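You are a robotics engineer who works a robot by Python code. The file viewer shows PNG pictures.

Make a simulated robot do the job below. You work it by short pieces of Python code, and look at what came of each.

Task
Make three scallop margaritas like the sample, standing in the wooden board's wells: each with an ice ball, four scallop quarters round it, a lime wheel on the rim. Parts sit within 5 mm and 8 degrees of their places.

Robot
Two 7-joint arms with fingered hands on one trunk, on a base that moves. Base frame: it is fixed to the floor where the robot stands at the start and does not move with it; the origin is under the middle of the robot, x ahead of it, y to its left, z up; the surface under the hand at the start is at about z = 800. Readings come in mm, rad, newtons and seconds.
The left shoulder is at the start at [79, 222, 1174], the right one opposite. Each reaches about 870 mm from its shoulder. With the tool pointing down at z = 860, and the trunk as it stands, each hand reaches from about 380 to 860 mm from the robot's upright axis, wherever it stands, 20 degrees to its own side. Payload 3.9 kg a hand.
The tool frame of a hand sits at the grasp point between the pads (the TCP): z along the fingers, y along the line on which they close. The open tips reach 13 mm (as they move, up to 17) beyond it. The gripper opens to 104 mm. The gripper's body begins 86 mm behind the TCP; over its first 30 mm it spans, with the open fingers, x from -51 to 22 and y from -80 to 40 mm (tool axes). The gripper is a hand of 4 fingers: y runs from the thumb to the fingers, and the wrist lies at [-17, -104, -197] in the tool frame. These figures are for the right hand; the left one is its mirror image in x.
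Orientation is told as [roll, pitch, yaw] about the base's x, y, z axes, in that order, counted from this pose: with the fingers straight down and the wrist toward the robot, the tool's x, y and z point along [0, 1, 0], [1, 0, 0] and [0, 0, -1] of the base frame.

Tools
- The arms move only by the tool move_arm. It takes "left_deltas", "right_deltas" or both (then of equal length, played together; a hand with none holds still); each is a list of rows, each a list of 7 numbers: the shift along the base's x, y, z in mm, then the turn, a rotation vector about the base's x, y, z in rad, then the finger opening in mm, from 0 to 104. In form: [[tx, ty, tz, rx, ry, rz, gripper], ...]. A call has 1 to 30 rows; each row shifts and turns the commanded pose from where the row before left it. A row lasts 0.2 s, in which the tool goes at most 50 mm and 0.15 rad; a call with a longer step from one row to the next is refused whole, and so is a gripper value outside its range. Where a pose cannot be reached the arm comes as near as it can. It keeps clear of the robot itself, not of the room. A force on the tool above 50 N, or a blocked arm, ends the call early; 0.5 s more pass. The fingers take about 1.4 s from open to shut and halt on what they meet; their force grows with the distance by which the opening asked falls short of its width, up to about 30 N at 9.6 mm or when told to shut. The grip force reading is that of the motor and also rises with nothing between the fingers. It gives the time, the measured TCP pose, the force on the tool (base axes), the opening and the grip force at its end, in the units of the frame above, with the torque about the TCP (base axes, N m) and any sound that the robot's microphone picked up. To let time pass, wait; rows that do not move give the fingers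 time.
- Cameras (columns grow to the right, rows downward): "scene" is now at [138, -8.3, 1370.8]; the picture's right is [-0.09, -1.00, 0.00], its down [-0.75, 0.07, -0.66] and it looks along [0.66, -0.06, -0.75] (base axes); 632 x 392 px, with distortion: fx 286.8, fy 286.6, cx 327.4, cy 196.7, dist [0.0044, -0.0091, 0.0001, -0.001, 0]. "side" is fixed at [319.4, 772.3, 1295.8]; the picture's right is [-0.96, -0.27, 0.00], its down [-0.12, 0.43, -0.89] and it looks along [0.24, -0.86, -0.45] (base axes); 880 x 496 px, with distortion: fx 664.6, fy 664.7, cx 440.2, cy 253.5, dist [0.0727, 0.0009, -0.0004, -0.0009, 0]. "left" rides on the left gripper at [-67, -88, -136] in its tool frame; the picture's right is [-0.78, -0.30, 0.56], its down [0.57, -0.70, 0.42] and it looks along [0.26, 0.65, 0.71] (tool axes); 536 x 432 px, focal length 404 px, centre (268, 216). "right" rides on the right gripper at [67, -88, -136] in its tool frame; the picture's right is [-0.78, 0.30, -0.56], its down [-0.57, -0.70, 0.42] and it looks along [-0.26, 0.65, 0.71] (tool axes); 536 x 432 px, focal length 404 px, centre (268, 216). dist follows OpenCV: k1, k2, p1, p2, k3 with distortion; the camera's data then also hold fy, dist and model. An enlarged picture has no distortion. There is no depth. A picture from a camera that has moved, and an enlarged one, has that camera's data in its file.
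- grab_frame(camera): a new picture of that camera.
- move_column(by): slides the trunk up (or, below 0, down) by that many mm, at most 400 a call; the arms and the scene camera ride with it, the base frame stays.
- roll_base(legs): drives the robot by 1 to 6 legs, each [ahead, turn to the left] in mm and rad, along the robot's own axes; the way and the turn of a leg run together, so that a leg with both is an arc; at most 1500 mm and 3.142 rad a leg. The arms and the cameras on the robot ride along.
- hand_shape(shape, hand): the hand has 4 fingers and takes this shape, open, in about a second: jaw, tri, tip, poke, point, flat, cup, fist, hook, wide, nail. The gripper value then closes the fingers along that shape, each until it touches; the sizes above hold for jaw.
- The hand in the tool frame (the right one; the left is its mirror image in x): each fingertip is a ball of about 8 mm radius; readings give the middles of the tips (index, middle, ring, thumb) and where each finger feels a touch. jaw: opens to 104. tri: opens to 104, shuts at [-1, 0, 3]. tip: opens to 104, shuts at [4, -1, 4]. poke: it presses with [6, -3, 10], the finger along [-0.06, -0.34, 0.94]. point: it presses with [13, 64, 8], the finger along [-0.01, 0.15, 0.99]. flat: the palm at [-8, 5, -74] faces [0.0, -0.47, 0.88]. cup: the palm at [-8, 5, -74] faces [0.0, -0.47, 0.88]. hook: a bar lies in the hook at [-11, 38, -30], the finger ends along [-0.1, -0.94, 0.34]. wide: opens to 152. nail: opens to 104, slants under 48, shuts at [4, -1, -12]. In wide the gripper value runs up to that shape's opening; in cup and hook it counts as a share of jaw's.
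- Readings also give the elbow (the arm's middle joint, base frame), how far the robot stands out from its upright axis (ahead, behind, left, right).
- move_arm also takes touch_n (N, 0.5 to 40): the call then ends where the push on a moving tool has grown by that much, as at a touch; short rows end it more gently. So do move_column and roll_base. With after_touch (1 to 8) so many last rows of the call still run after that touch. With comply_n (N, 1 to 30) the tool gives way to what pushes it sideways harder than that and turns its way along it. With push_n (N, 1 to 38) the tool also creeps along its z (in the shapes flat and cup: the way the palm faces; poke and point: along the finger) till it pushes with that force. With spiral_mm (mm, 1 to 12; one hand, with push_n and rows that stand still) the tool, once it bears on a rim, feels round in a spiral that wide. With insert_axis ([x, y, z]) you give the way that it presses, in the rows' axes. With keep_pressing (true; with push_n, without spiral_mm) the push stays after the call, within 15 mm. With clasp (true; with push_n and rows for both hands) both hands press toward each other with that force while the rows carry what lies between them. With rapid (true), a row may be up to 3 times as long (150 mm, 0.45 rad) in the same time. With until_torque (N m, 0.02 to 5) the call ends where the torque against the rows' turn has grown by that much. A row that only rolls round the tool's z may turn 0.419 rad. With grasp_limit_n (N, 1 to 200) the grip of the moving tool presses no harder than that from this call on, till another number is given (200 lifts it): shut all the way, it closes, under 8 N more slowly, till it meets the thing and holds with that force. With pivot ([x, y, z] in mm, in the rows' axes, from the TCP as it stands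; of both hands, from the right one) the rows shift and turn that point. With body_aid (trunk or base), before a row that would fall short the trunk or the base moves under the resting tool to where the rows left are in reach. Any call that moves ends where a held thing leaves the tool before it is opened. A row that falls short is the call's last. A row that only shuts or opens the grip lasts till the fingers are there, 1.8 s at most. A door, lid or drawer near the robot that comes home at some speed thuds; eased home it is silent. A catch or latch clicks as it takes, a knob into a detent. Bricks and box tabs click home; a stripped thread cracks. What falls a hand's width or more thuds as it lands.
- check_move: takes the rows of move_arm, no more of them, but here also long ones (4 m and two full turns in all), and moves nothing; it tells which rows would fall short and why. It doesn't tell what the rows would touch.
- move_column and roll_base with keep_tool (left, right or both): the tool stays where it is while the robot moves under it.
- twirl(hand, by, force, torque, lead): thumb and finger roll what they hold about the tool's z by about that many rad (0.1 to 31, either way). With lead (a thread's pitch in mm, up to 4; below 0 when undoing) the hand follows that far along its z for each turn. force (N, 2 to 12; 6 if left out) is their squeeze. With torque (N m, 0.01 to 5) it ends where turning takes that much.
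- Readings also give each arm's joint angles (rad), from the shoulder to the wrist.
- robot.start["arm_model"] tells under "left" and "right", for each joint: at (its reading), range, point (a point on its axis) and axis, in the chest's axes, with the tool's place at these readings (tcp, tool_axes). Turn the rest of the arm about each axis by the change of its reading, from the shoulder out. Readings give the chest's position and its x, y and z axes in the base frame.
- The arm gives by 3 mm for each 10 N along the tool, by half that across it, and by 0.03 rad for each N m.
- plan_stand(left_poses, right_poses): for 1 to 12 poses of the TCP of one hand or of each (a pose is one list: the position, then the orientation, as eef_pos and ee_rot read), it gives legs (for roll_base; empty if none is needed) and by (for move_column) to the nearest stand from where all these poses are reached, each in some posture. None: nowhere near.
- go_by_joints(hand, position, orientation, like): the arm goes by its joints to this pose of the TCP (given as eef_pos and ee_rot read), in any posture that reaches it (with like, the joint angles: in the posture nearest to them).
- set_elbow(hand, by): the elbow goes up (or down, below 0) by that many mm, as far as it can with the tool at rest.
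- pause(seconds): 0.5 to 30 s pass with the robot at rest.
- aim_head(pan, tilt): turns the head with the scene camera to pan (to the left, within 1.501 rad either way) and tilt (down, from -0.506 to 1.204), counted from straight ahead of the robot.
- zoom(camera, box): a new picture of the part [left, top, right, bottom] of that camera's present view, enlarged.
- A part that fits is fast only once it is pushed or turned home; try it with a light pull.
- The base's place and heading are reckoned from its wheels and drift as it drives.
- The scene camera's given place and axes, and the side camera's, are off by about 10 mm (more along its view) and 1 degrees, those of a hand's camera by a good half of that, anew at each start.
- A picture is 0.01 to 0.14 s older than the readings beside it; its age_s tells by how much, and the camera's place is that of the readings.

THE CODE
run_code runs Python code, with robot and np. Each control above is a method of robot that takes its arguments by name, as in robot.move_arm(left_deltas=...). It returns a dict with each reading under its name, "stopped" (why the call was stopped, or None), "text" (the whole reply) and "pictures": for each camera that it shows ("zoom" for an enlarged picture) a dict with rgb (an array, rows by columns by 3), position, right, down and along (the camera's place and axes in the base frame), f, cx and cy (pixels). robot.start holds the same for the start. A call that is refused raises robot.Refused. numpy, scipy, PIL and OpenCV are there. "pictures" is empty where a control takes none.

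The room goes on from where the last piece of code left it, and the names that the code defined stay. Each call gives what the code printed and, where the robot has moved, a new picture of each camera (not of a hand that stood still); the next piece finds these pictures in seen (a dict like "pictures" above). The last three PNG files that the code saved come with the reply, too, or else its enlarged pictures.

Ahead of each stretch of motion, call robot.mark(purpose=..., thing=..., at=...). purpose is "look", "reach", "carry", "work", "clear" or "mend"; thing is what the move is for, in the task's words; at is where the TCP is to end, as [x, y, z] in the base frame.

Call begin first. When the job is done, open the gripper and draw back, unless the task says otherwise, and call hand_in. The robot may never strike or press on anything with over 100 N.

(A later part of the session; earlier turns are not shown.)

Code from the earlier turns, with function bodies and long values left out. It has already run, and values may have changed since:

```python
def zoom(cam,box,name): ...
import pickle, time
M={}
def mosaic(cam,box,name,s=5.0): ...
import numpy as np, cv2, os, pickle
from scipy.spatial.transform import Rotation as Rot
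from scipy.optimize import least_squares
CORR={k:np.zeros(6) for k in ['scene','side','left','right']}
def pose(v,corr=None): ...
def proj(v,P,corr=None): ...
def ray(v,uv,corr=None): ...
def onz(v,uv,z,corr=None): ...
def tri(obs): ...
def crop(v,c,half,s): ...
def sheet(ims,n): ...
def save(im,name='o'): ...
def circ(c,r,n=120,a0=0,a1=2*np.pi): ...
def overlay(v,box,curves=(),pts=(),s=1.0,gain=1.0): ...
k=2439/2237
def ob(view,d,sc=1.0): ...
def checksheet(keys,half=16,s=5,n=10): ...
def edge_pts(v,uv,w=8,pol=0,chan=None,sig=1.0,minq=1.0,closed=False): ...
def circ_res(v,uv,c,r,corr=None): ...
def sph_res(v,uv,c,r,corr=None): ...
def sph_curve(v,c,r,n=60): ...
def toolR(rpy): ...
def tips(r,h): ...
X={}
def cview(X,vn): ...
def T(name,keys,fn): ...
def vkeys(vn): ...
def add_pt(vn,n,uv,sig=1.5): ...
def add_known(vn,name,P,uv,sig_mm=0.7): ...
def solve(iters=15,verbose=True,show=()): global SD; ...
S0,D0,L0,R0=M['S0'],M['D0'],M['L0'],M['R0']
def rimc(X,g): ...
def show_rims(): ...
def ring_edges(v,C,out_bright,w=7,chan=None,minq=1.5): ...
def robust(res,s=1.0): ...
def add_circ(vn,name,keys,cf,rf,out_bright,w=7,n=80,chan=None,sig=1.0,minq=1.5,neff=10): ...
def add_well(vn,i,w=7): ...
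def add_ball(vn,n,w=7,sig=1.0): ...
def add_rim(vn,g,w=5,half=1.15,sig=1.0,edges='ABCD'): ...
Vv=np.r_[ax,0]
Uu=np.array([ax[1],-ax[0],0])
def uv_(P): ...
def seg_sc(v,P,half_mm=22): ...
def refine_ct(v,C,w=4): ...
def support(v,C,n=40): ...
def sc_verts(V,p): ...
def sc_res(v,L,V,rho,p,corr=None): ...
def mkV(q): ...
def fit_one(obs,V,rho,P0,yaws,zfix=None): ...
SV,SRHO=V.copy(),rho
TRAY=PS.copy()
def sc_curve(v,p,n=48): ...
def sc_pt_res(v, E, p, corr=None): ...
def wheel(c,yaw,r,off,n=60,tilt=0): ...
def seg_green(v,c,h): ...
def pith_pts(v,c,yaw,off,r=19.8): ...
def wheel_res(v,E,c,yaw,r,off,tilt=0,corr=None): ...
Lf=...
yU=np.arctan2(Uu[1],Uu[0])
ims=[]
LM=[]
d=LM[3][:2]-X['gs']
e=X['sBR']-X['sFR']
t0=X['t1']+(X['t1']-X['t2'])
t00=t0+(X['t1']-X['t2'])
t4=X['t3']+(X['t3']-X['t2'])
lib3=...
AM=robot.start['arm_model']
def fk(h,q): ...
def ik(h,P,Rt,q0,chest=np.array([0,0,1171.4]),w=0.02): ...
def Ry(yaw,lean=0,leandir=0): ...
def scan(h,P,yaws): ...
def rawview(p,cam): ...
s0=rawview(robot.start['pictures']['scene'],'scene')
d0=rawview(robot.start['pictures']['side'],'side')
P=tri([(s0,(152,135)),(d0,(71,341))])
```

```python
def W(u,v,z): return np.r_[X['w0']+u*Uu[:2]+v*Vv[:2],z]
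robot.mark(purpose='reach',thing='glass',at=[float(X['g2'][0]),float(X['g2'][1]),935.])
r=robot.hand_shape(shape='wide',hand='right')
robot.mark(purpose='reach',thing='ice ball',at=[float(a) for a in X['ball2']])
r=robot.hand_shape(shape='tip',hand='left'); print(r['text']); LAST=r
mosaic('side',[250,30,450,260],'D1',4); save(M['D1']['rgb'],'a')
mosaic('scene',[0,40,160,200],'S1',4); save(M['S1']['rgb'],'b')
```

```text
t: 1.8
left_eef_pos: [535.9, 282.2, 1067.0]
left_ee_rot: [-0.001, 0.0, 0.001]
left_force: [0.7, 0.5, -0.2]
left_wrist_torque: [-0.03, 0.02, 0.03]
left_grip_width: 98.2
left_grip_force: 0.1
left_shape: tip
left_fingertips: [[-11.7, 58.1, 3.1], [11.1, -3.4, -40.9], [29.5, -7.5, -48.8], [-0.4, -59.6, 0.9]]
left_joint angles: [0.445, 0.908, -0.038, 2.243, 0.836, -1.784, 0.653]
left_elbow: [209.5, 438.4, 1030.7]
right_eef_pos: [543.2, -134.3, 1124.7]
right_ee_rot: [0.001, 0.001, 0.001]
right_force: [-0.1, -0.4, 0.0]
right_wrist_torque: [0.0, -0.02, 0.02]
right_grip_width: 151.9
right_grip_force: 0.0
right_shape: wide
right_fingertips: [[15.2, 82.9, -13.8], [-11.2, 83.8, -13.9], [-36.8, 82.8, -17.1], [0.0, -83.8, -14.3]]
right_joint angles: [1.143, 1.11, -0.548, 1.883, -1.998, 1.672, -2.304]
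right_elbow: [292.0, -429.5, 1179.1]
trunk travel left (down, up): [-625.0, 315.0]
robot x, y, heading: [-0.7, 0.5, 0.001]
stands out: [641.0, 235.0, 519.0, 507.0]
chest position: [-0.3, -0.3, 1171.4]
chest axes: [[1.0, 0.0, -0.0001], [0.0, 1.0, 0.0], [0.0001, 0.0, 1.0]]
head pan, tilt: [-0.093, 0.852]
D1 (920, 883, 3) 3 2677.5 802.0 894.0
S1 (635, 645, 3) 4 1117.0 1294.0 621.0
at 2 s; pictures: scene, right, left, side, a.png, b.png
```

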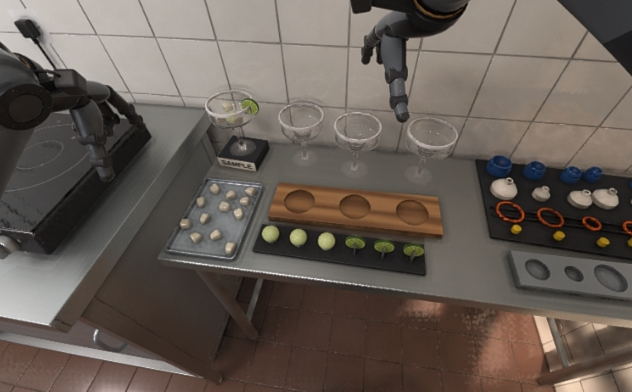

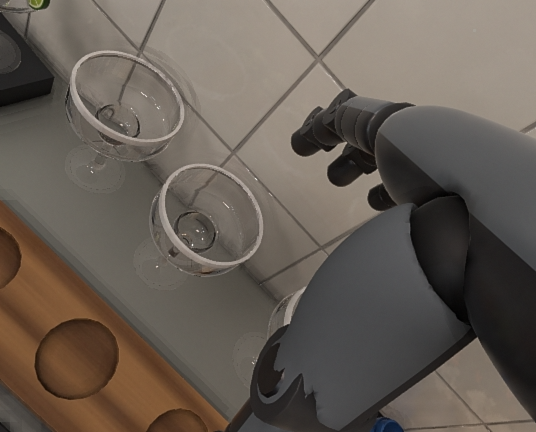

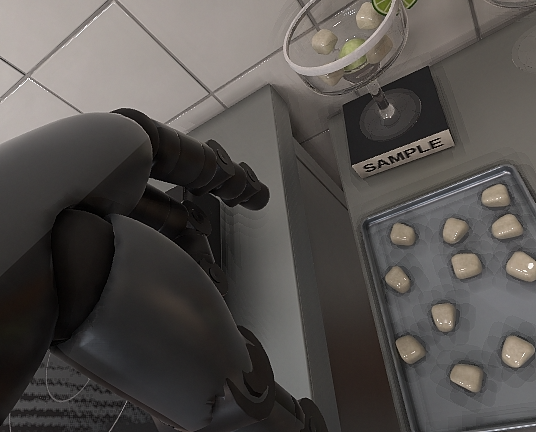

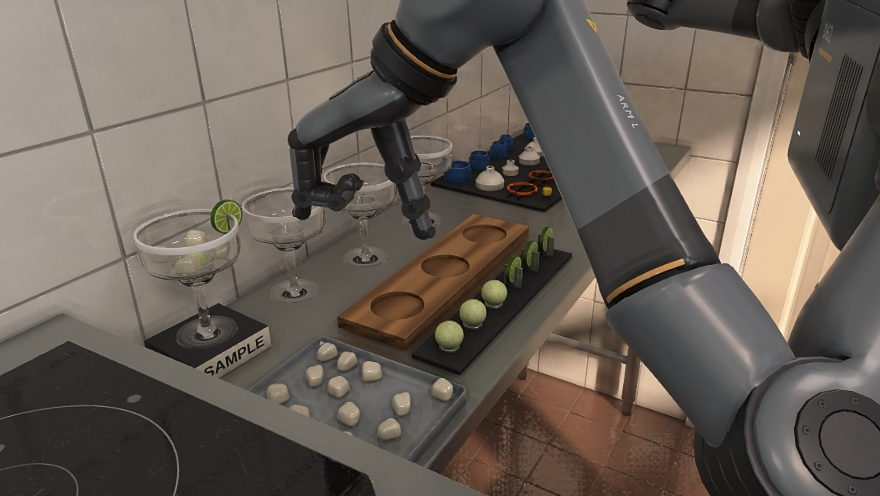

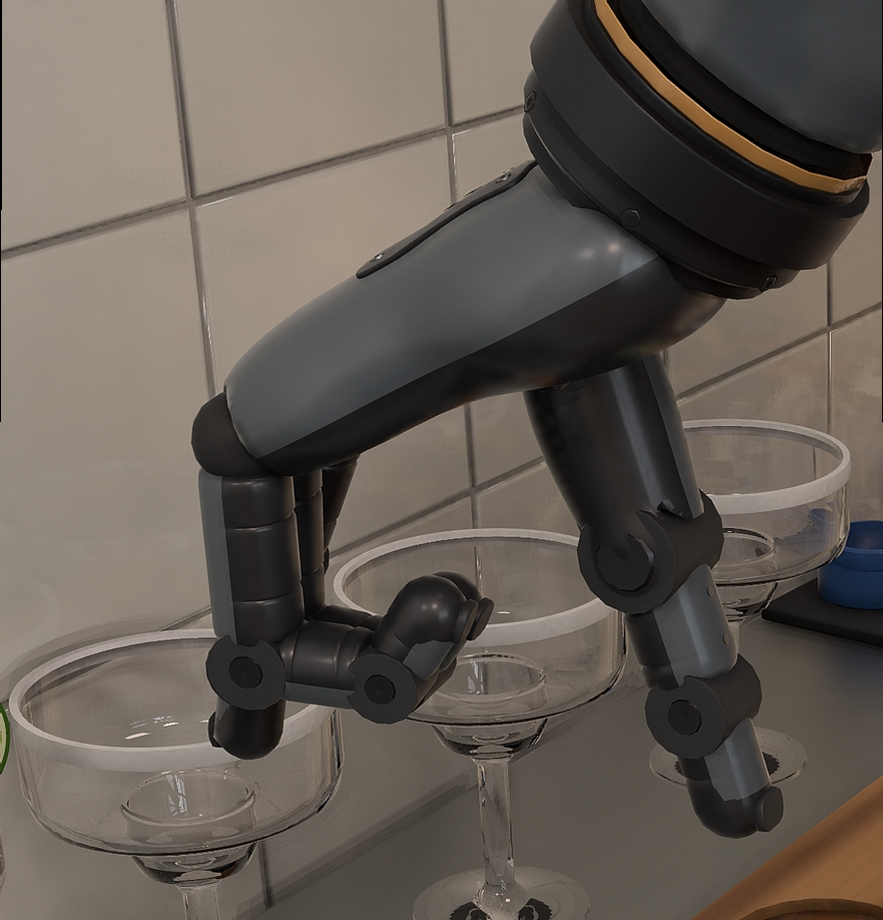

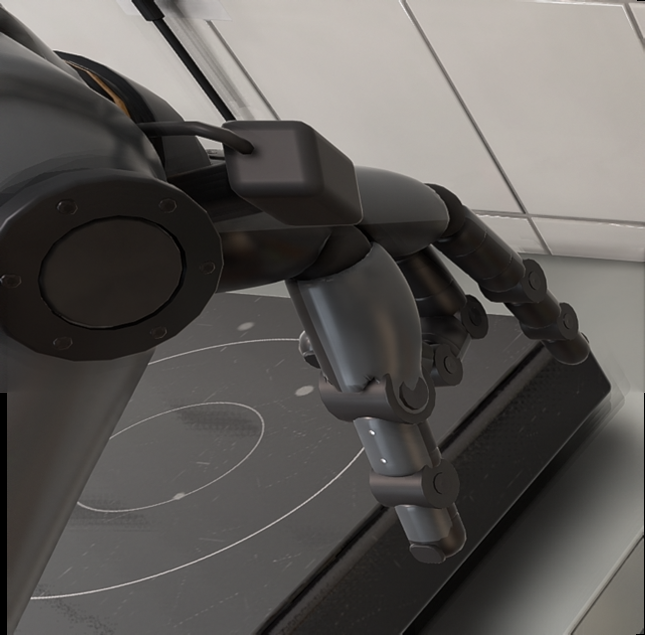

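```python
def tool(r,h): return np.array(r[h+'_eef_pos'],float),toolR(r[h+'_ee_rot'])
def on_tool_x(v,uv,r,h,x):
    p,R=tool(r,h); t,d=ray(v,uv); t=(t-p)@R; d=d@R; return t+d*((x-t[0])/d[...,0])[...,None]
def tri_tool(obs,r,h):
    p,R=tool(r,h); return (tri(obs)-p)@R
D1,S1=M['D1'],M['S1']
print('ring tip',on_tool_x(D1,(424,607),LAST,'left',29.5),'thumb tip',on_tool_x(D1,(722,802),LAST,'left',0),'index tip',on_tool_x(D1,(248,727),LAST,'left',-11.7))
print('ring PIP,DIP',on_tool_x(D1,[(244,674),(380,689)],LAST,'left',41),'MCP',on_tool_x(D1,(232,435),LAST,'left',37))
print('ring PIP,DIP bottoms',on_tool_x(D1,[(246,711),(384,724),(206,670)],LAST,'left',41))
print('thumb IP,MCP',on_tool_x(D1,[(683,718),(686,757)],LAST,'left',9),on_tool_x(D1,[(621,565),(628,614)],LAST,'left',11),on_tool_x(D1,[(590,385)],LAST,'left',0))
print('mid PIP, DIP',on_tool_x(S1,[(476,317),(450,365),(450,386)],LAST,'left',2))
print('index PIP, DIP',on_tool_x(S1,[(535,280),(569,323),(569,343)],LAST,'left',-21),'MCP',on_tool_x(S1,[(443,205)],LAST,'left',-13),'tip',on_tool_x(S1,[(569,348)],LAST,'left',-11.7))
print('thumb from scene',on_tool_x(S1,[(409,396),(441,483)],LAST,'left',-10),on_tool_x(S1,[(440,535)],LAST,'left',0))
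print('flange',on_tool_x(D1,[(527,110),(760,298),(868,210),(535,40),(360,270),(560,160)],LAST,'left',17))
print('cam',on_tool_x(S1,[(290,170),(230,125),(362,222)],LAST,'left',-67))
st=robot.start
print('open ring PIP,DIP',on_tool_x(D0,np.array([(716,349),(705,487)])*k,st,'left',44),'index',on_tool_x(D0,np.array([(884,297),(854,411)])*k,st,'left',-3))
```

```text
ring tip [ 29.5   -6.53 -47.88] thumb tip [ -0.   -58.07   1.66] index tip [-11.7   57.4    2.11]
ring PIP,DIP [[ 41.    28.34 -34.49]
 [ 41.    -1.03 -34.38]] MCP [ 37.    27.57 -82.56]
ring PIP,DIP bottoms [[ 41.    28.79 -26.44]
 [ 41.    -1.27 -26.92]
 [ 41.    36.7  -34.48]]
thumb IP,MCP [[  9.   -52.97 -20.71]
 [  9.   -53.38 -12.03]] [[ 11.   -41.51 -53.41]
 [ 11.   -42.6  -43.1 ]] [[  0.   -32.46 -86.43]]
mid PIP, DIP [[  2.    30.42 -33.22]
 [  2.     0.36 -32.03]
 [  2.    -6.8  -27.51]]
index PIP, DIP [[-21.    42.21 -40.66]
 [-21.    47.4  -16.59]
 [-21.    39.65 -11.96]] MCP [[-13.    29.15 -81.17]] tip [[-11.7   52.82  -0.83]]
thumb from scene [[-10.   -43.28 -50.06]
 [-10.   -57.62 -22.21]] [[  0.   -62.69  -2.07]]
flange [[  17.    -28.78 -142.6 ]
 [  17.    -73.03 -110.58]
 [  17.    -93.6  -127.87]
 [  17.    -31.03 -155.11]
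 [  17.      7.29 -110.94]
 [  17.    -34.8  -133.85]]
cam [[ -67.    -99.82 -157.97]
 [ -67.   -107.41 -172.83]
 [ -67.    -88.88 -137.78]]
open ring PIP,DIP [[ 44.    54.07 -44.02]
 [ 44.    59.9  -17.14]] index [[ -3.    45.53 -37.79]
 [ -3.    54.39 -13.81]]
at 2 s; pictures: none, as the robot has not moved
```

```python
lib4=r'''
def _seg(a,b,ra,rb,step=5):
    a=np.array(a,float);b=np.array(b,float); n=max(2,int(np.linalg.norm(b-a)/step)+1); s=np.linspace(0,1,n)[:,None]
    return np.hstack([a+(b-a)*s,ra+(rb-ra)*s])
def _finger(mcp,tip,bulge,radii=(10,9,9,8),fr=(.53,.81)):
    mcp=np.array(mcp,float); tip=np.array(tip,float); sg=np.array([0,np.sign(mcp[1]),0])
    p=mcp+(tip-mcp)*fr[0]+sg*bulge; d=mcp+(tip-mcp)*fr[1]+sg*bulge*.6
    return np.vstack([_seg(mcp,p,radii[0],radii[1]),_seg(p,d,radii[1],radii[2]),_seg(d,tip,radii[2],radii[3])])
def hand_parts(h,shape,g):
    """spheres (x,y,z,r) in the tool frame; built for the left hand, mirrored for the right"""
    y=g/2+8+(1 if shape=='tip' else 0); zt=4-3*min(g,104)/104 if g<=104 else 1-15*((g-104)/48)**1.3
    xi=-4-7.7*g/98 if shape=='tip' else -7-5.5*g/104
    P={}
    P['index']=_finger([-13,29,-84],[xi,y,zt],3)
    P['thumb']=_finger([0,-29,-92],[-4+3.6*min(g/98,1) if shape=='tip' else 0,-y,zt],2,(14,12,9.5,8),(.42,.77))
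    if shape in('tip',): P['mid']=np.vstack([_seg([11,30,-84],[11,30,-31],10,9.5),_seg([11,30,-31],[11,1,-29],9.5,9),_seg([11,1,-29],[11,-3.4,-41],9,8)])
    else: P['mid']=_finger([11,30,-84],[11,y,zt],3)
    if shape in('tip','tri'): P['ring']=np.vstack([_seg([37,28,-82],[33,28,-34.5],11,9.5),_seg([33,28,-34.5],[31,-1,-34.5],9.5,9),_seg([31,-1,-34.5],[29.5,-7.5,-49],9,8)])
    else: P['ring']=_finger([37,28,-82],[30+5.5*min(g,130)/104,y,zt-4],5)
    P['palm']=np.vstack([_seg([x,22,-88],[x*.7+4,-50,-122],15,20,10) for x in (-10,12,35)]+[_seg([17,-62,-142],[17,-104,-197],42,46,15)])
    P['cam']=np.vstack([_seg([-69,-93,-142],[-74,-106,-156],22,22,10),_seg([-70,-100,-150],[-20,-90,-165],8,8,15)])
    if h=='right':
        for a in P.values(): a[:,0]*=-1
    return P
def hand_world(h,shape,g,p,R):
    return {k:np.hstack([a[:,:3]@R.T+p,a[:,3:]]) for k,a in hand_parts(h,shape,g).items()}
def arm_world(h,q,chest):
    pts=fk(h,q)[2]+chest
    return {'fore':_seg(pts[3],pts[5],58,46,25),'upper':_seg(pts[1],pts[3],62,60,40)}
def _box(Q,lo,hi):
    d=np.maximum(np.array(lo)-Q,Q-np.array(hi)); return np.linalg.norm(np.maximum(d,0),axis=1)+np.minimum(d.max(1),0)
GPROF=[((54.4,143.6),(54.4,116),1.7),((54.4,116),(47,104.5),1.7),((47,104),(23,103.5),2),((23,103.5),(21,90),2),((21,90),(5,80),2),((0,80),(0,8),6),((0,2),(33.5,2),2)]
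def glass_d(P,c):
    q=np.stack([np.hypot(P[:,0]-c[0],P[:,1]-c[1]),P[:,2]-c[2]],1); out=[]
    for a,b,r in GPROF:
        a=np.array(a,float);b=np.array(b,float); s=np.clip((q-a)@(b-a)/((b-a)@(b-a)),0,1); out.append(np.linalg.norm(q-a-s[:,None]*(b-a),axis=1)-r)
    return np.min(out,0)
def disc_d(P,c,yaw,r=21,t=3.5):
    n=np.array([np.cos(yaw),np.sin(yaw),0]); d=P-c; a=d@n; rad=np.linalg.norm(d-a[:,None]*n,axis=1)
    e=np.stack([rad-r,np.abs(a)-t],1); return np.linalg.norm(np.maximum(e,0),axis=1)+np.minimum(e.max(1),0)
def scal_d(P,p):
    c,s=np.cos(p[3]),np.sin(p[3]); d=P-p[:3]; q=np.stack([d[:,0]*c+d[:,1]*s,-d[:,0]*s+d[:,1]*c,d[:,2]],1)
    return _box(q,[-6.3,-4.3,-3.6],[6.3,4.3,3.6])-5.3
def scene_d(P,objs,skip=()):
    Q=np.hstack([uv_(P),P[:,2:3]]); zt=X['zt'][0]
    D={'table':_box(Q,[-195,-1500,zt-40],[232,295,zt]),'wall':237-Q[:,0],'counter':_box(Q,[-355,312,0],[300,2000,903]),'hob':_box(Q,[-270,378,0],[100,800,965]),
       'board':_box(Q,[-56,-336,0+zt],[56,66,X['zb'][0]]),'slate':_box(Q,[-150,-295,zt],[-72,75,zt+8]),'block':_box(Q,[103,130,zt],[213,252,X['zs'][0]]),'parts':_box(Q,[-190,-1200,zt],[200,-430,zt+55]),
       'tray':_box(Q,[-175,100,zt],[48,272,806.5])}
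    for n,o in objs.items():
        if n in skip: continue
        if o[0]=='glass': D[n]=glass_d(P,o[1])
        elif o[0]=='ball': D[n]=np.linalg.norm(P-o[1],axis=1)-18
        elif o[0]=='lime': D[n]=disc_d(P,o[1],o[2])
        elif o[0]=='scal': D[n]=scal_d(P,o[1])
    return {k:v for k,v in D.items() if k not in skip}
def clear(parts,objs,skip=(),n=1):
    S=np.vstack(list(parts.values())); lab=np.concatenate([[k]*len(a) for k,a in parts.items()])
    out=[]
    for k,d in scene_d(S[:,:3],objs,skip).items():
        d=d-S[:,3]; i=np.argmin(d); out.append((round(float(d[i]),1),k,str(lab[i])))
    out.sort(); return out[:n]
def pinchR(h,mode,heading,lean):
    """tool rotation for a scallop of this heading (deg): mode I ring finger toward the glass centre, O away; top leans toward the centre"""
    psi=heading-180 if (h,mode) in (('left','I'),('right','O')) else heading
    return Ry(psi,lean,heading-90),(psi+180)%360-180
def pinch_pt(h): return np.array([-4. if h=='left' else 4.,0,4])
'''
open('lib4.py','w').write(lib4); exec(lib4)
ZW=X['zb'][0]-5.5
OBJ={'sample':('glass',np.r_[X['gs'],X['zs']]),'slime':('lime',LM[3][:3],LM[3][3])}
for i in range(3):
    OBJ['g%d'%i]=('glass',np.r_[X['g%d'%i],X['zt']]); OBJ['ball%d'%i]=('ball',X['ball%d'%i].copy()); OBJ['lime%d'%i]=('lime',LM[i][:3].copy(),LM[i][3])
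for i in range(12): OBJ['s%d'%i]=('scal',TRAY[i].copy())
# bowl clearance against lean
c=np.r_[X['w1'],ZW]
for mode in 'IO':
    for lean in (0,10,15,20,25,30,35):
        az=208; P=c+[33.4*np.cos(np.radians(az)),33.4*np.sin(np.radians(az)),115.8]; R,psi=pinchR('left',mode,az-90,lean)
        parts=hand_world('left','tip',28,P-R@pinch_pt('left'),R)
        o={'g':('glass',c),'b':('ball',c+[0,0,101.5])}
        for a in (298,28,118): o['s%d'%a]=('scal',np.r_[c+[33.4*np.cos(np.radians(a)),33.4*np.sin(np.radians(a)),114.3],np.radians(a-90)])
        up={k_:a[a[:,2]>P[2]+8] for k_,a in parts.items()}
        print(mode,lean,[clear({k_:a},o)[0] for k_,a in up.items() if k_ in('index','thumb','mid','ring')],clear(parts,o,['g'])[0])
```

```text
I 0 [(-2.8, 'g', 'index'), (1.9, 'g', 'thumb'), (9.3, 'g', 'mid'), (17.1, 'g', 'ring')] (13.1, 's118', 'thumb')
I 10 [(1.1, 'g', 'index'), (5.3, 'g', 'thumb'), (11.1, 'g', 'mid'), (13.8, 'g', 'ring')] (11.8, 's118', 'thumb')
I 15 [(2.3, 'g', 'index'), (6.1, 'g', 'thumb'), (11.7, 'g', 'mid'), (11.4, 's298', 'ring')] (10.8, 's118', 'thumb')
I 20 [(3.3, 'g', 'index'), (6.8, 'g', 'thumb'), (10.9, 's298', 'mid'), (8.2, 's298', 'ring')] (8.2, 's298', 'ring')
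I 25 [(4.1, 'g', 'index'), (7.5, 'g', 'thumb'), (8.5, 's298', 'mid'), (5.1, 's298', 'ring')] (5.1, 's298', 'ring')
I 30 [(4.9, 'g', 'index'), (6.9, 's118', 'thumb'), (5.9, 's298', 'mid'), (2.1, 'g', 'ring')] (2.5, 's298', 'ring')
I 35 [(5.7, 'g', 'index'), (5.5, 's118', 'thumb'), (3.2, 's298', 'mid'), (-3.0, 'g', 'ring')] (0.2, 's28', 'ring')
O 0 [(4.0, 'g', 'index'), (-1.1, 'g', 'thumb'), (-4.3, 'g', 'mid'), (6.9, 'g', 'ring')] (11.7, 's118', 'index')
O 10 [(6.3, 'g', 'index'), (2.8, 'g', 'thumb'), (-1.5, 'g', 'mid'), (6.9, 'g', 'ring')] (10.2, 's118', 'index')
O 15 [(7.0, 'g', 'index'), (4.0, 'g', 'thumb'), (0.0, 'g', 'mid'), (8.0, 'g', 'ring')] (9.2, 's118', 'index')
O 20 [(7.7, 'g', 'index'), (4.8, 'g', 'thumb'), (1.7, 'g', 'mid'), (9.7, 'g', 'ring')] (8.0, 's118', 'index')
O 25 [(6.5, 's118', 'index'), (5.6, 'g', 'thumb'), (3.4, 'g', 'mid'), (11.5, 'g', 'ring')] (6.5, 's118', 'index')
O 30 [(5.0, 's118', 'index'), (6.3, 'g', 'thumb'), (5.0, 'g', 'mid'), (12.8, 'g', 'ring')] (5.0, 's118', 'index')
O 35 [(3.5, 's118', 'index'), (7.0, 'g', 'thumb'), (6.5, 'g', 'mid'), (14.1, 'g', 'ring')] (3.5, 's118', 'index')
at 2 s; pictures: none, as the robot has not moved
```

```python
lib5=r'''
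def _rod(a,th):
    K=np.array([[0,-a[2],a[1]],[a[2],0,-a[0]],[-a[1],a[0],0]]); return np.eye(3)+np.sin(th)*K+(1-np.cos(th))*K@K
_AM={h:(np.array(AM[h]['point'],float),np.array(AM[h]['axis'])/np.linalg.norm(AM[h]['axis'],axis=1,keepdims=True),np.array(AM[h]['at']),np.array(AM[h]['tcp'],float),np.array(AM[h]['tool_axes']).T,np.array(AM[h]['range'])) for h in AM}
def fk(h,q):
    Pn,Ax,at,tcp,Ta,_=_AM[h]; R=np.eye(3); t=np.zeros(3); pts=np.zeros((7,3)); axs=np.zeros((7,3))
    for i in range(7):
        p=R@Pn[i]+t; a=R@Ax[i]; pts[i]=p; axs[i]=a; Ri=_rod(a,q[i]-at[i]); R=Ri@R; t=Ri@(t-p)+p
    return R@tcp+t,R@Ta,pts,axs
def _logR(R):
    w=np.array([R[2,1]-R[1,2],R[0,2]-R[2,0],R[1,0]-R[0,1]])/2; s=np.linalg.norm(w); c=(np.trace(R)-1)/2
    return w*(np.arctan2(s,c)/s if s>1e-9 else 1)
def ikc(h,P,Rt,q0,iters=60,null=0.3):
    """P,Rt in chest axes"""
    rg=_AM[h][5]; q=np.array(q0,float); mid=rg.mean(1); hw=(rg[:,1]-rg[:,0])/2
    for it in range(iters):
        p,R,pts,axs=fk(h,q); e=np.r_[(P-p)/300,_logR(Rt@R.T)]
        J=np.vstack([np.cross(axs,p-pts).T/300,axs.T]); Ji=J.T@np.linalg.inv(J@J.T+np.eye(6)*2e-3)
        x=(q-mid)/hw; g=-np.sign(x)*np.abs(x)**5*null*(it<iters-8)
        d=Ji@e+(np.eye(7)-np.linalg.pinv(J)@J)@g; n=np.abs(d).max()
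        if n>.35: d*=.35/n
        q=np.clip(q+d,rg[:,0]+.02,rg[:,1]-.02)
        if n<1e-4: break
    p,R,pts,axs=fk(h,q)
    return q,np.linalg.norm(P-p)+300*np.linalg.norm(_logR(Rt@R.T)),float(np.min(np.minimum(q-rg[:,0],rg[:,1]-q)))
def stand(dx=0,dy=0,hd=0,dz=0): return np.array([dx,dy,1171.4+dz]),Rot.from_euler('z',hd,degrees=True).as_matrix()
def armw(h,q,st):
    pts=fk(h,q)[2]@st[1].T+st[0]
    return {'fore':_seg(pts[3],pts[5],58,46,25),'upper':_seg(pts[1],pts[3],62,60,40)}
QN={'left':np.array([.4,.75,-.45,1.8,.6,-1.2,.3]),'right':np.array([.4,.75,.45,1.8,-.6,1.2,-.3])}
def reach(h,p,R,st,seeds=None):
    best=None
    for q0 in (seeds or [QN[h]]):
        q,e,m=ikc(h,(p-st[0])@st[1],st[1].T@R,q0)
        if best is None or (e>2,-m,e)<(best[1]>2,-best[2],best[1]): best=(q,e,m)
    return best
'''
open('lib5.py','w').write(lib5); exec(lib5)
print(reach('right',np.array([560,-130,900.]),Ry(0),stand(),[QN['right'],np.array(AM['right']['at'])]))
print(reach('right',np.array([560,-130,900.]),Ry(0),stand(),[QN['right']]))
LEAN={'I':19,'O':27}
AZ=[28,118,208,298]
def scpose(h,mode,c,heading):
    R,psi=pinchR(h,mode,heading,LEAN[mode]); return np.asarray(c)[:3]+[0,0,1.5]-R@pinch_pt(h),R,psi
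def target(i,az): return np.r_[X['w%d'%i],ZW]+[33.4*np.cos(np.radians(az)),33.4*np.sin(np.radians(az)),114.3]
def seeds(h): 
    a=np.array(AM['left']['at']); m=np.array([1,1,-1,1,-1,-1,-1])
    L=[QN['left'],np.array([1.,1.,.3,1.3,1.6,-1.6,-1.8]),np.array([.5,.2,-.5,1.4,-.5,-1.8,1.8])]
    return L if h=='left' else [q*m for q in L]
def table(st):
    for h in ('left','right'):
        for mode in 'IO':
            row=[]
            for i in range(12):
                p,R,psi=scpose(h,mode,TRAY[i],np.degrees(TRAY[i][3])); q,e,m=reach(h,p,R,st,seeds(h))
                parts=hand_world(h,'tip',32,p,R); parts.update(armw(h,q,st))
                cl=clear(parts,{k_:o for k_,o in OBJ.items() if k_[0]!='s' or k_ in('sample','slime')},['tray','table'])[0]
                row.append('%d:%d/%.2f/%d%s'%(i,psi,m,cl[0],cl[1][:3] if cl[0]<15 else '') if e<2 else '-')
            print(h,mode,'pick',' '.join(row)); row=[]
            for i in range(3):
                for az in AZ:
                    p,R,psi=scpose(h,mode,target(i,az),az-91); q,e,m=reach(h,p,R,st,seeds(h))
                    row.append('w%d.%d:%.2f'%(i,az,m) if e<2 else '-')
            print(h,mode,'place',' '.join(row))
t0=time.time()
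for s_ in [(0,0,0,0),(80,0,0,100),(80,0,15,100)]:
    print(s_); table(stand(*s_))
print(time.time()-t0)
```

```text
(array([ 1.44,  1.19, -1.52,  1.89, -2.14,  1.  , -1.89]), np.float64(3.673737417975533e-06), 0.6223514708798745)
(array([ 1.39,  1.19, -1.48,  1.89, -2.15,  1.02, -1.91]), np.float64(1.0776474220250885e-05), 0.6210696452391018)
(0, 0, 0, 0)
left I pick - - 2:19/0.58/41 3:-60/0.68/21 4:67/0.46/75 5:38/0.78/14cou 6:13/0.77/-13cou 7:-26/0.78/8cou 8:-176/0.15/29 9:-136/0.24/52 10:-62/0.78/27 11:-21/0.37/37
left I place - - w0.208:0.80 w0.298:0.39 - - w1.208:0.87 w1.298:0.33 - - w2.208:0.59 w2.298:0.32
left O pick 0:64/0.25/-19g0 1:78/0.14/-17g0 2:-160/0.32/3cou - 4:-112/0.78/4cou - - - 8:3/0.58/30 9:43/0.25/57 - 11:158/0.12/39
left O place w0.28:0.63 w0.118:0.04 - w0.298:0.42 w1.28:0.75 w1.118:0.31 - w1.298:0.54 w2.28:0.58 - - w2.298:0.20
right I pick - - - - - - - - 8:3/0.32/45 9:43/0.09/70 - -
right I place w0.28:0.60 w0.118:0.42 w0.208:0.27 - w1.28:0.61 w1.118:0.15 w1.208:0.38 w1.298:0.10 w2.28:0.52 w2.118:0.04 w2.208:0.33 w2.298:0.20
right O pick - - 2:19/0.32/40 - 4:67/0.49/75 - - - - - - -
right O place w0.28:1.01 - w0.208:0.11 w0.298:0.42 w1.28:0.95 w1.118:0.06 w1.208:0.27 w1.298:0.41 w2.28:0.84 w2.118:0.11 w2.208:0.30 w2.298:0.31
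(80, 0, 0, 100)
left I pick - 1:-101/0.51/4sam 2:19/0.58/41 3:-60/0.86/21 4:67/0.51/75 5:38/0.83/14cou 6:13/0.72/-13cou 7:-26/0.71/8cou 8:-176/0.34/29 9:-136/0.43/52 10:-62/0.77/27 11:-21/0.38/37
left I place w0.28:0.28 w0.118:0.25 w0.208:0.65 w0.298:0.52 w1.28:0.17 w1.118:0.24 w1.208:0.71 w1.298:0.38 - - w2.208:0.59 w2.298:0.19
left O pick 0:64/0.20/-19g0 1:78/0.10/-17g0 2:-160/0.48/3cou - 4:-112/0.84/4cou 5:-141/0.45/-33hob 6:-166/0.11/-54hob 7:153/0.12/-7cou 8:3/0.68/30 9:43/0.36/57 - 11:158/0.14/39
left O place w0.28:0.51 w0.118:0.11 - w0.298:0.61 w1.28:0.66 - - w1.298:0.74 w2.28:0.51 - - w2.298:0.40
right I pick 0:64/0.19/2g0 1:78/0.35/16 - - - - - - 8:3/0.21/45 9:43/0.45/70 - -
right I place w0.28:0.62 w0.118:0.80 w0.208:0.58 w0.298:0.07 w1.28:0.62 w1.118:0.43 w1.208:0.59 w1.298:0.29 w2.28:0.35 w2.118:0.22 w2.208:0.53 w2.298:0.33
right O pick - - 2:19/0.24/40 - 4:67/0.44/75 - - - - - - -
right O place w0.28:1.11 w0.118:0.19 w0.208:0.25 w0.298:0.52 w1.28:0.90 w1.118:0.33 w1.208:0.36 w1.298:0.40 w2.28:0.86 w2.118:0.33 w2.208:0.37 w2.298:0.21
(80, 0, 15, 100)
left I pick - - 2:19/0.75/41 3:-60/0.71/21 4:67/0.47/75 5:38/0.73/14cou 6:13/0.90/-13cou 7:-26/0.91/8cou 8:-176/0.22/29 9:-136/0.32/52 10:-62/0.89/27 11:-21/0.53/37
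left I place w0.28:0.05 - w0.208:0.83 w0.298:0.54 - - w1.208:0.60 w1.298:0.30 - - w2.208:0.29 -
left O pick - - 2:-160/0.41/3cou - 4:-112/0.88/4cou - - - 8:3/0.74/30 9:43/0.35/57 - 11:158/0.05/39
left O place w0.28:0.72 w0.118:0.07 - w0.298:0.53 w1.28:0.59 w1.118:0.11 - w1.298:0.33 w2.28:0.24 - - -
right I pick 0:64/0.56/2g0 1:78/0.76/16 - - - - - - 8:3/0.50/45 9:43/0.66/70 10:117/0.39/49 11:158/0.11/40
right I place w0.28:0.56 w0.118:0.56 w0.208:0.69 w0.298:0.24 w1.28:0.43 w1.118:0.41 w1.208:0.66 w1.298:0.33 w2.28:0.16 w2.118:0.30 w2.208:0.59 w2.298:0.33
right O pick - - 2:19/0.30/40 - 4:67/0.64/75 5:38/0.40/26 - - - - - 11:-21/0.24/25
right O place w0.28:0.88 w0.118:0.37 w0.208:0.30 w0.298:0.52 w1.28:0.72 w1.118:0.41 w1.208:0.34 w1.298:0.23 w2.28:0.74 w2.118:0.37 w2.208:0.29 w2.298:0.11
31.40599751472473
at 2 s; pictures: none, as the robot has not moved
```

```python
PLEAN={'I':9,'O':17}
def pickpose(h,mode,i,lean=None):
    R,psi=pinchR(h,mode,np.degrees(TRAY[i][3]),PLEAN[mode] if lean is None else lean); return TRAY[i][:3]+[0,0,1.5]-R@pinch_pt(h),R
def placepose(h,mode,w,az): return scpose(h,mode,target(w,az),az-91)[:2]
def jobs(kind):
    J={}
    for i in (3,10,7,5,6,11): J['LI%d'%i]=('left',)+pickpose('left','I',i)
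    for i in (8,4,2): J['LO%d'%i]=('left',)+pickpose('left','O',i)
    h3='right' if kind=='two' else 'left'
    for i in (0,1,9): J[h3[0].upper()+'I%d'%i]=(h3,)+pickpose(h3,'I',i)
    for w in (0,2):
        for az,h,m in ((208,'left','I'),(298,'left','I'),(28,'left','O'),(118,h3,'I')): J['p%d.%d'%(w,az)]=(h,)+placepose(h,m,w,az)
    for i in (0,2):
        J['lime%d'%i]=('left',LM[i][:3]+[0,0,18],Ry(-15.8)); J['limep%d'%i]=('left',W(0,-135*i-54,ZW+158),Ry(-17))
        J['ball%d'%i]=('left',X['ball%d'%i]+[0,0,5],Ry(-30))
    J['g2']=('right',np.r_[X['g2'],930],Ry(-14)); J['w2']=('right',np.r_[X['w2'],945],Ry(0)); J['g0']=('right',np.r_[X['g0'],930],Ry(62,15,166))
    return J
def score(J,st):
    out={}
    for n,(h,p,R) in J.items():
        q,e,m=reach(h,p,R,st,seeds(h)); out[n]=min(m,q[3]-.35) if e<2 else -e/100
    return out
res=[]; t0=time.time()
for kind in ('two','left'):
    J=jobs(kind)
    for s_ in ([(dx,dy,hd,dz) for dx,dy in ((0,0),(50,0),(90,0)) for hd in (0,10) for dz in (0,80,150)] if kind=='two' else [(dx,dy,hd,dz) for dx,dy in ((100,0),(140,-20),(140,-80)) for hd in (0,-14) for dz in (50,130)]):
        o=score(J,stand(*s_)); w=sorted(o.items(),key=lambda a:a[1])[:5]; print(kind,s_,[(a,round(float(b),2)) for a,b in w])
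print(time.time()-t0)
```

```text
two (0, 0, 0, 0) [('p2.118', 0.04), ('RI1', 0.17), ('RI0', 0.29), ('LO2', 0.31), ('LI11', 0.32)]
two (0, 0, 0, 80) [('RI0', -0.39), ('RI1', -0.35), ('p2.118', 0.11), ('p2.298', 0.23), ('limep2', 0.32)]
two (0, 0, 0, 150) [('RI1', -1.43), ('RI0', -0.78), ('LO2', -0.22), ('g0', -0.05), ('p2.298', 0.13)]
two (0, 0, 10, 0) [('p2.298', 0.12), ('limep2', 0.16), ('LO2', 0.21), ('p2.208', 0.35), ('p2.28', 0.38)]
two (0, 0, 10, 80) [('LO2', -0.28), ('p2.298', -0.18), ('limep2', 0.07), ('LI3', 0.13), ('p2.208', 0.26)]
two (0, 0, 10, 150) [('p2.298', -1.41), ('limep2', -0.73), ('LO2', -0.59), ('LI3', -0.4), ('RI1', -0.27)]
two (50, 0, 0, 0) [('p2.118', 0.11), ('LI11', 0.17), ('ball0', 0.22), ('p0.298', 0.29), ('w2', 0.31)]
two (50, 0, 0, 80) [('p2.118', 0.15), ('p2.298', 0.22), ('limep2', 0.35), ('w2', 0.36), ('LI11', 0.36)]
two (50, 0, 0, 150) [('RI0', -0.26), ('RI1', -0.24), ('p2.298', 0.15), ('limep2', 0.27), ('p2.118', 0.28)]
two (50, 0, 10, 0) [('p2.118', 0.11), ('p2.298', 0.17), ('limep2', 0.23), ('w2', 0.27), ('LI11', 0.28)]
two (50, 0, 10, 80) [('p2.298', 0.06), ('p2.118', 0.08), ('limep2', 0.13), ('w2', 0.28), ('lime2', 0.29)]
two (50, 0, 10, 150) [('p2.298', -0.61), ('LO2', -0.07), ('limep2', 0.04), ('lime2', 0.25), ('p2.118', 0.25)]
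two (90, 0, 0, 0) [('LI11', 0.07), ('ball0', 0.12), ('p2.118', 0.18), ('w2', 0.19), ('p2.298', 0.22)]
two (90, 0, 0, 80) [('p2.118', 0.18), ('p2.298', 0.2), ('w2', 0.23), ('LI11', 0.27), ('ball0', 0.31)]
two (90, 0, 0, 150) [('p2.298', 0.14), ('limep2', 0.27), ('w2', 0.32), ('p2.118', 0.32), ('lime2', 0.35)]
two (90, 0, 10, 0) [('p2.118', -0.19), ('w2', 0.13), ('LI11', 0.16), ('p2.298', 0.18), ('ball0', 0.22)]
two (90, 0, 10, 80) [('p2.298', 0.07), ('limep2', 0.16), ('w2', 0.18), ('p2.118', 0.22), ('lime2', 0.26)]
two (90, 0, 10, 150) [('p2.298', -0.33), ('limep2', 0.07), ('w2', 0.24), ('lime2', 0.25), ('p2.28', 0.29)]
left (100, 0, 0, 50) [('p2.118', -0.26), ('LI11', 0.16), ('w2', 0.17), ('ball0', 0.21), ('p2.298', 0.22)]
left (100, 0, 0, 130) [('p2.118', -0.72), ('p2.298', 0.15), ('w2', 0.26), ('limep2', 0.29), ('p0.118', 0.31)]
left (100, 0, -14, 50) [('ball0', 0.08), ('LI11', 0.16), ('p2.298', 0.17), ('p0.28', 0.18), ('limep0', 0.19)]
left (100, 0, -14, 130) [('p2.298', 0.25), ('ball0', 0.31), ('w2', 0.32), ('limep0', 0.34), ('p0.28', 0.34)]
left (140, -20, 0, 50) [('w2', 0.03), ('ball0', 0.1), ('LI11', 0.11), ('p2.298', 0.14), ('p0.28', 0.21)]
left (140, -20, 0, 130) [('p2.118', 0.1), ('w2', 0.12), ('p2.298', 0.14), ('ball0', 0.33), ('limep2', 0.33)]
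left (140, -20, -14, 50) [('ball0', -0.22), ('p0.28', 0.05), ('w2', 0.09), ('ball2', 0.12), ('LI11', 0.13)]
left (140, -20, -14, 130) [('p2.298', 0.21), ('p0.28', 0.22), ('w2', 0.22), ('limep0', 0.22), ('ball0', 0.26)]
left (140, -80, 0, 50) [('w2', -0.11), ('ball0', 0.06), ('limep0', 0.1), ('ball2', 0.12), ('p0.28', 0.15)]
left (140, -80, 0, 130) [('w2', 0.12), ('p2.298', 0.23), ('limep0', 0.26), ('ball0', 0.3), ('p0.28', 0.31)]
left (140, -80, -14, 50) [('p0.28', -0.21), ('limep0', -0.1), ('ball2', -0.1), ('ball0', 0.05), ('LI11', 0.06)]
left (140, -80, -14, 130) [('limep0', 0.11), ('p0.28', 0.18), ('ball2', 0.26), ('p0.298', 0.26), ('w2', 0.27)]
92.29326176643372
at 2 s; pictures: none, as the robot has not moved
```

```python
QN['right']=np.array(AM['right']['at'])
def seeds(h): 
    return [QN['left'],np.array([1.,1.,.3,1.3,1.6,-1.6,-1.8])] if h=='left' else [QN['right']]
def jobs():
    J={}
    for i in (0,1,3,10,7,11,5,6,2): J['LI%d'%i]=('left',)+pickpose('left','I',i)
    for i in (8,9,4): J['LO%d'%i]=('left',)+pickpose('left','O',i)
    for w in (0,2):
        for az,m in ((208,'I'),(298,'I'),(28,'O'),(118,'I')): J['p%d.%d'%(w,az)]=('left',)+placepose('left',m,w,az)
    for i in (0,2):
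        J['lime%d'%i]=('left',LM[i][:3]+[0,0,18],Ry(-15.8)); J['limep%d'%i]=('left',W(0,-135*i-54,ZW+158),Ry(-17))
        J['ball%d'%i]=('left',X['ball%d'%i]+[0,0,5],Ry(-50))
    J['g2']=('right',np.r_[X['g2'],930],Ry(-14)); J['w2']=('right',np.r_[X['w2'],945],Ry(-14)); J['g1']=('right',np.r_[X['g1'],930],Ry(-18)); J['w1']=('right',np.r_[X['w1'],945],Ry(-18))
    J['g0R']=('right',np.r_[X['g0'],930],Ry(62,20,166)); J['g0L']=('left',np.r_[X['g0'],930],Ry(-95,15,166))
    return J
J=jobs()
for a,hd,dz in [(a,hd,dz) for a in (50,75,100) for hd in (-14,-20) for dz in (60,120)]:
    s_=(a*np.cos(np.radians(hd/2)),a*np.sin(np.radians(hd/2)),hd,dz)
    o=score(J,stand(*s_)); w=sorted(o.items(),key=lambda a:a[1])[:8]; print(a,hd,dz,[(a,round(float(b),2)) for a,b in w])
st_=stand(89,-11,-14,110)
for n,(h,p,R) in J.items():
    q,e,m=reach(h,p,R,st_,seeds(h)); parts=hand_world(h,'tip' if h=='left' and n[0]!='g' else 'wide',(32 if n[0]!='b' else 48) if h=='left' and n[0]!='g' else 124,p,R); parts.update(armw(h,q,st_))
    sk=['tray','table']+(['s'+n[2:]] if n[0]=='L' else [n,n[:2]])
    print(n,q,round(e,1),round(m,2),'elbow',fk(h,q)[2][3].round(0),clear(parts,OBJ,sk,2))
```

```text
50 -14 60 [('g0R', -5.04), ('LI11', 0.2), ('ball0', 0.22), ('p2.118', 0.23), ('p2.298', 0.25), ('ball2', 0.26), ('p0.118', 0.27), ('limep0', 0.29)]
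50 -14 120 [('g0R', -5.62), ('p2.118', -0.11), ('p0.118', 0.31), ('p2.298', 0.31), ('ball0', 0.37), ('LI11', 0.38), ('limep0', 0.42), ('ball2', 0.42)]
50 -20 60 [('g0R', -5.18), ('LI11', 0.16), ('ball0', 0.17), ('ball2', 0.2), ('limep0', 0.22), ('p2.298', 0.24), ('p0.28', 0.26), ('p0.118', 0.3)]
50 -20 120 [('g0R', -5.42), ('ball0', 0.33), ('p2.298', 0.33), ('p2.118', 0.34), ('p0.118', 0.35), ('limep0', 0.35), ('LI11', 0.35), ('ball2', 0.36)]
75 -14 60 [('g0R', -3.85), ('ball0', 0.15), ('LI11', 0.16), ('ball2', 0.21), ('p2.298', 0.22), ('limep0', 0.22), ('p0.28', 0.26), ('p0.118', 0.31)]
75 -14 120 [('g0R', -4.92), ('p2.298', 0.28), ('ball0', 0.31), ('p2.118', 0.33), ('LI11', 0.34), ('p0.118', 0.35), ('limep0', 0.36), ('ball2', 0.37)]
75 -20 60 [('g0R', -5.02), ('ball0', 0.11), ('LI11', 0.11), ('ball2', 0.15), ('limep0', 0.16), ('p0.28', 0.18), ('p2.298', 0.22), ('lime0', 0.31)]
75 -20 120 [('g0R', -5.6), ('ball0', 0.28), ('limep0', 0.28), ('p2.298', 0.3), ('p0.28', 0.31), ('ball2', 0.32), ('LI11', 0.32), ('limep2', 0.36)]
100 -14 60 [('g0R', -3.06), ('ball0', 0.09), ('LI11', 0.11), ('ball2', 0.16), ('limep0', 0.17), ('p0.28', 0.18), ('p2.298', 0.2), ('LI2', 0.3)]
100 -14 120 [('g0R', -3.67), ('p2.298', 0.25), ('ball0', 0.27), ('limep0', 0.3), ('p0.28', 0.31), ('LI11', 0.31), ('ball2', 0.33), ('limep2', 0.39)]
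100 -20 60 [('g0R', -3.86), ('LI11', 0.07), ('ball0', 0.08), ('ball2', 0.1), ('p0.28', 0.11), ('limep0', 0.12), ('p2.298', 0.21), ('p0.208', 0.25)]
100 -20 120 [('g0R', -4.99), ('limep0', 0.23), ('p0.28', 0.24), ('ball0', 0.25), ('p2.298', 0.27), ('ball2', 0.27), ('LI11', 0.29), ('limep2', 0.3)]
LI0 [ 0.65  0.87 -0.8   1.2   1.78 -1.43 -1.53] 0.0 0.58 elbow [ 253.  409. -138.] [(-23.5, 'sample', 'palm'), (13.2, 's3', 'thumb')]
LI1 [ 0.39  0.96 -0.6   1.48  1.71 -1.29 -1.27] 0.0 0.71 elbow [ 190.  443. -152.] [(3.1, 's3', 'thumb'), (9.0, 's4', 'thumb')]
LI3 [ 0.03  0.82 -0.18  1.64  1.34 -1.1  -0.72] 0.0 0.87 elbow [ 107.  430. -200.] [(5.0, 's0', 'index'), (6.2, 's4', 'thumb')]
LI10 [-0.39  0.8  -0.    1.99  1.3  -1.1  -0.75] 0.0 0.52 elbow [  -6.  428. -193.] [(1.7, 's9', 'thumb'), (18.6, 's7', 'ring')]
LI7 [-0.4   0.47  0.14  2.    0.83 -1.04 -0.27] 0.0 0.52 elbow [ -21.  354. -244.] [(7.0, 's9', 'thumb'), (9.7, 's4', 'index')]
LI11 [-0.64  1.04 -0.36  2.22  0.23 -0.53  0.76] 0.0 0.29 elbow [ -52.  458. -125.] [(15.6, 's10', 'ring'), (34.3, 's9', 'ring')]
LI5 [-0.16  0.44 -0.2   1.79 -0.17 -1.17  1.31] 0.0 0.72 elbow [  51.  341. -265.] [(7.0, 's3', 'thumb'), (17.6, 's6', 'ring')]
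LI6 [-0.32  0.32  0.05  1.92  0.16 -0.97  0.56] 0.0 0.59 elbow [   1.  315. -268.] [(-1.4, 'counter', 'palm'), (10.0, 's7', 'thumb')]
LI2 [-0.41  0.35 -0.28  2.04 -0.22 -1.05  1.04] 0.0 0.47 elbow [ -27.  311. -261.] [(1.8, 's1', 'index'), (8.5, 's4', 'index')]
LO8 [-0.46  0.31 -0.09  2.02 -0.27 -1.05  0.44] 0.0 0.49 elbow [ -41.  303. -258.] [(10.7, 's9', 'thumb'), (18.5, 's6', 'index')]
LO9 [-0.35  0.09 -0.18  1.93 -0.65 -1.52  1.02] 0.0 0.49 elbow [  -7.  243. -280.] [(3.3, 's8', 'index'), (10.3, 's10', 'thumb')]
LO4 [-0.05  0.96 -0.21  1.75  1.58 -1.18 -1.74] 0.0 0.77 elbow [  87.  456. -173.] [(-2.5, 's2', 'index'), (14.1, 's1', 'index')]
p0.208 [ 0.21  0.92 -0.47  2.09  1.29 -1.09 -0.06] 0.0 0.43 elbow [ 151.  442. -174.] [(76.1, 'g0', 'ring'), (95.1, 'g1', 'ring')]
p0.298 [-0.06  0.17 -0.55  2.06 -0.42 -1.45  1.35] 0.0 0.45 elbow [  78.  256. -289.] [(66.7, 'g0', 'index'), (88.8, 'g1', 'index')]
p0.28 [-0.02  0.58 -0.48  2.2   0.21 -1.13 -0.27] 0.0 0.31 elbow [  91.  370. -250.] [(60.7, 'g0', 'ring'), (95.8, 'g1', 'mid')]
p0.118 [ 1.16  0.87 -1.33  1.49  2.07 -1.63 -1.52] 0.0 0.37 elbow [329. 374. -43.] [(79.0, 'wall', 'fore'), (81.8, 'g0', 'palm')]
p2.208 [ 0.66  0.42 -1.02  1.83  0.79 -1.02  0.52] 0.0 0.68 elbow [ 273.  295. -203.] [(48.3, 'g2', 'ring'), (91.5, 'lime2', 'thumb')]
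p2.298 [ 0.46 -0.14 -1.03  1.46 -0.39 -1.69  1.92] 0.0 0.26 elbow [ 205.  147. -249.] [(37.3, 'g2', 'index'), (102.8, 'board', 'thumb')]
p2.28 [ 0.69  0.32 -1.22  1.79  0.03 -1.33  0.48] 0.0 0.68 elbow [ 275.  264. -210.] [(42.5, 'g2', 'mid'), (99.1, 'g1', 'ring')]
p2.118 [ 1.28  0.1  -1.21  0.9   1.94 -1.63 -1.32] 0.0 0.37 elbow [359. 158. -77.] [(68.3, 'g2', 'ring'), (79.0, 'wall', 'fore')]
lime0 [-0.2   0.24 -0.96  2.05 -0.52 -1.33  0.91] 0.0 0.46 elbow [  25.  268. -284.] [(32.6, 'lime1', 'index'), (36.3, 'slate', 'index')]
limep0 [ 0.14  0.39 -0.63  2.21 -0.01 -1.58  0.72] 0.0 0.3 elbow [ 138.  314. -268.] [(74.4, 'g1', 'index'), (100.5, 'g0', 'ring')]
ball0 [-0.26  1.07 -0.63  2.26  0.39 -0.7   0.34] 0.0 0.25 elbow [  31.  467. -153.] [(14.1, 'slate', 'index'), (17.4, 'ball1', 'index')]
lime2 [ 0.06  0.04 -1.18  1.76 -0.52 -1.48  1.15] 0.0 0.44 elbow [  98.  206. -289.] [(29.7, 'lime1', 'ring'), (36.3, 'slate', 'index')]
limep2 [ 1.05  0.18 -1.35  1.68  0.39 -1.6   1.59] 0.0 0.4 elbow [ 337.  199. -138.] [(62.6, 'g2', 'index'), (141.3, 'parts', 'index')]
ball2 [-0.23  0.54 -0.75  2.2   0.08 -1.02  0.23] 0.0 0.32 elbow [  20.  353. -255.] [(14.1, 'slate', 'index'), (15.1, 'lime0', 'index')]
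g2 [ 1.39  0.98 -1.66  1.52 -2.15  0.77 -1.95] 0.0 0.71 elbow [ 329. -384.   19.] [(16.4, 'wall', 'ring'), (105.5, 'g1', 'index')]
w2 [ 1.3   1.15 -1.55  2.1  -2.41  1.09 -1.62] 0.0 0.42 elbow [ 294. -425.   19.] [(9.9, 'g2', 'ring'), (87.9, 'g1', 'index')]
g1 [ 1.58  0.46 -1.78  1.22 -2.05  0.92 -1.68] 0.0 0.79 elbow [ 381. -235.   23.] [(13.6, 'wall', 'index'), (73.4, 'g0', 'index')]
w1 [ 1.7   0.6  -1.83  1.82 -2.2   1.14 -1.23] 0.0 0.66 elbow [ 373. -263.   68.] [(10.1, 'g1', 'index'), (78.8, 'g2', 'ring')]
g0R [ 1.23  0.1  -1.16  0.56 -1.55  0.59 -2.98] 392.1 0.02 elbow [ 355. -162.  -89.] [(11.3, 'g1', 'thumb'), (11.3, 'wall', 'ring')]
g0L [ 0.69  0.76 -0.63  1.45  1.42 -1.04 -1.06] 0.0 0.97 elbow [ 271.  386. -144.] [(11.2, 'g1', 'index'), (13.9, 'wall', 'ring')]
at 2 s; pictures: none, as the robot has not moved
```

```python
pickle.dump(dict(X=X,CORR=CORR,TRAY=TRAY,SV=SV,SRHO=SRHO,LM=LM),open('st0.pkl','wb'))
robot.mark(purpose='reach',thing='glass',at=[float(X['g2'][0]),float(X['g2'][1]),938.])
r=robot.move_column(by=125); print(r['stopped'])
r=robot.roll_base(legs=[[60,-0.305]]); print(r['text']); LAST=r
```

```text
None
t: 5.7
left_eef_pos: [655.5, 101.7, 1190.6]
left_ee_rot: [-0.001, 0.002, -0.304]
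left_force: [-0.5, -0.1, 0.3]
left_wrist_torque: [0.0, 0.03, 0.0]
left_grip_width: 98.3
left_grip_force: 0.1
left_shape: tip
left_fingertips: [[-11.7, 58.1, 3.1], [11.0, -3.3, -44.9], [29.8, -6.5, -53.7], [-0.4, -59.6, 0.9]]
left_joint angles: [0.443, 0.908, -0.038, 2.243, 0.838, -1.782, 0.654]
left_elbow: [391.1, 347.4, 1154.5]
right_eef_pos: [537.5, -302.1, 1248.0]
right_ee_rot: [0.002, 0.003, -0.301]
right_force: [0.5, -0.4, 0.1]
right_wrist_torque: [-0.01, 0.01, 0.02]
right_grip_width: 151.9
right_grip_force: 0.0
right_shape: wide
right_fingertips: [[15.2, 82.9, -13.8], [-11.2, 83.8, -13.9], [-36.8, 82.8, -17.1], [0.0, -83.8, -14.3]]
right_joint angles: [1.145, 1.112, -0.552, 1.883, -1.997, 1.67, -2.302]
right_elbow: [207.6, -505.2, 1306.2]
trunk travel left (down, up): [-750.0, 190.0]
robot x, y, heading: [61.5, -10.2, -0.311]
stands out: [642.0, 236.0, 519.0, 508.0]
chest position: [59.8, -10.4, 1296.7]
chest axes: [[0.9545, -0.2983, -0.0008], [0.2983, 0.9545, 0.0008], [0.0005, -0.001, 1.0]]
head pan, tilt: [-0.093, 0.852]
at 6 s; pictures: scene, right, left, side
```

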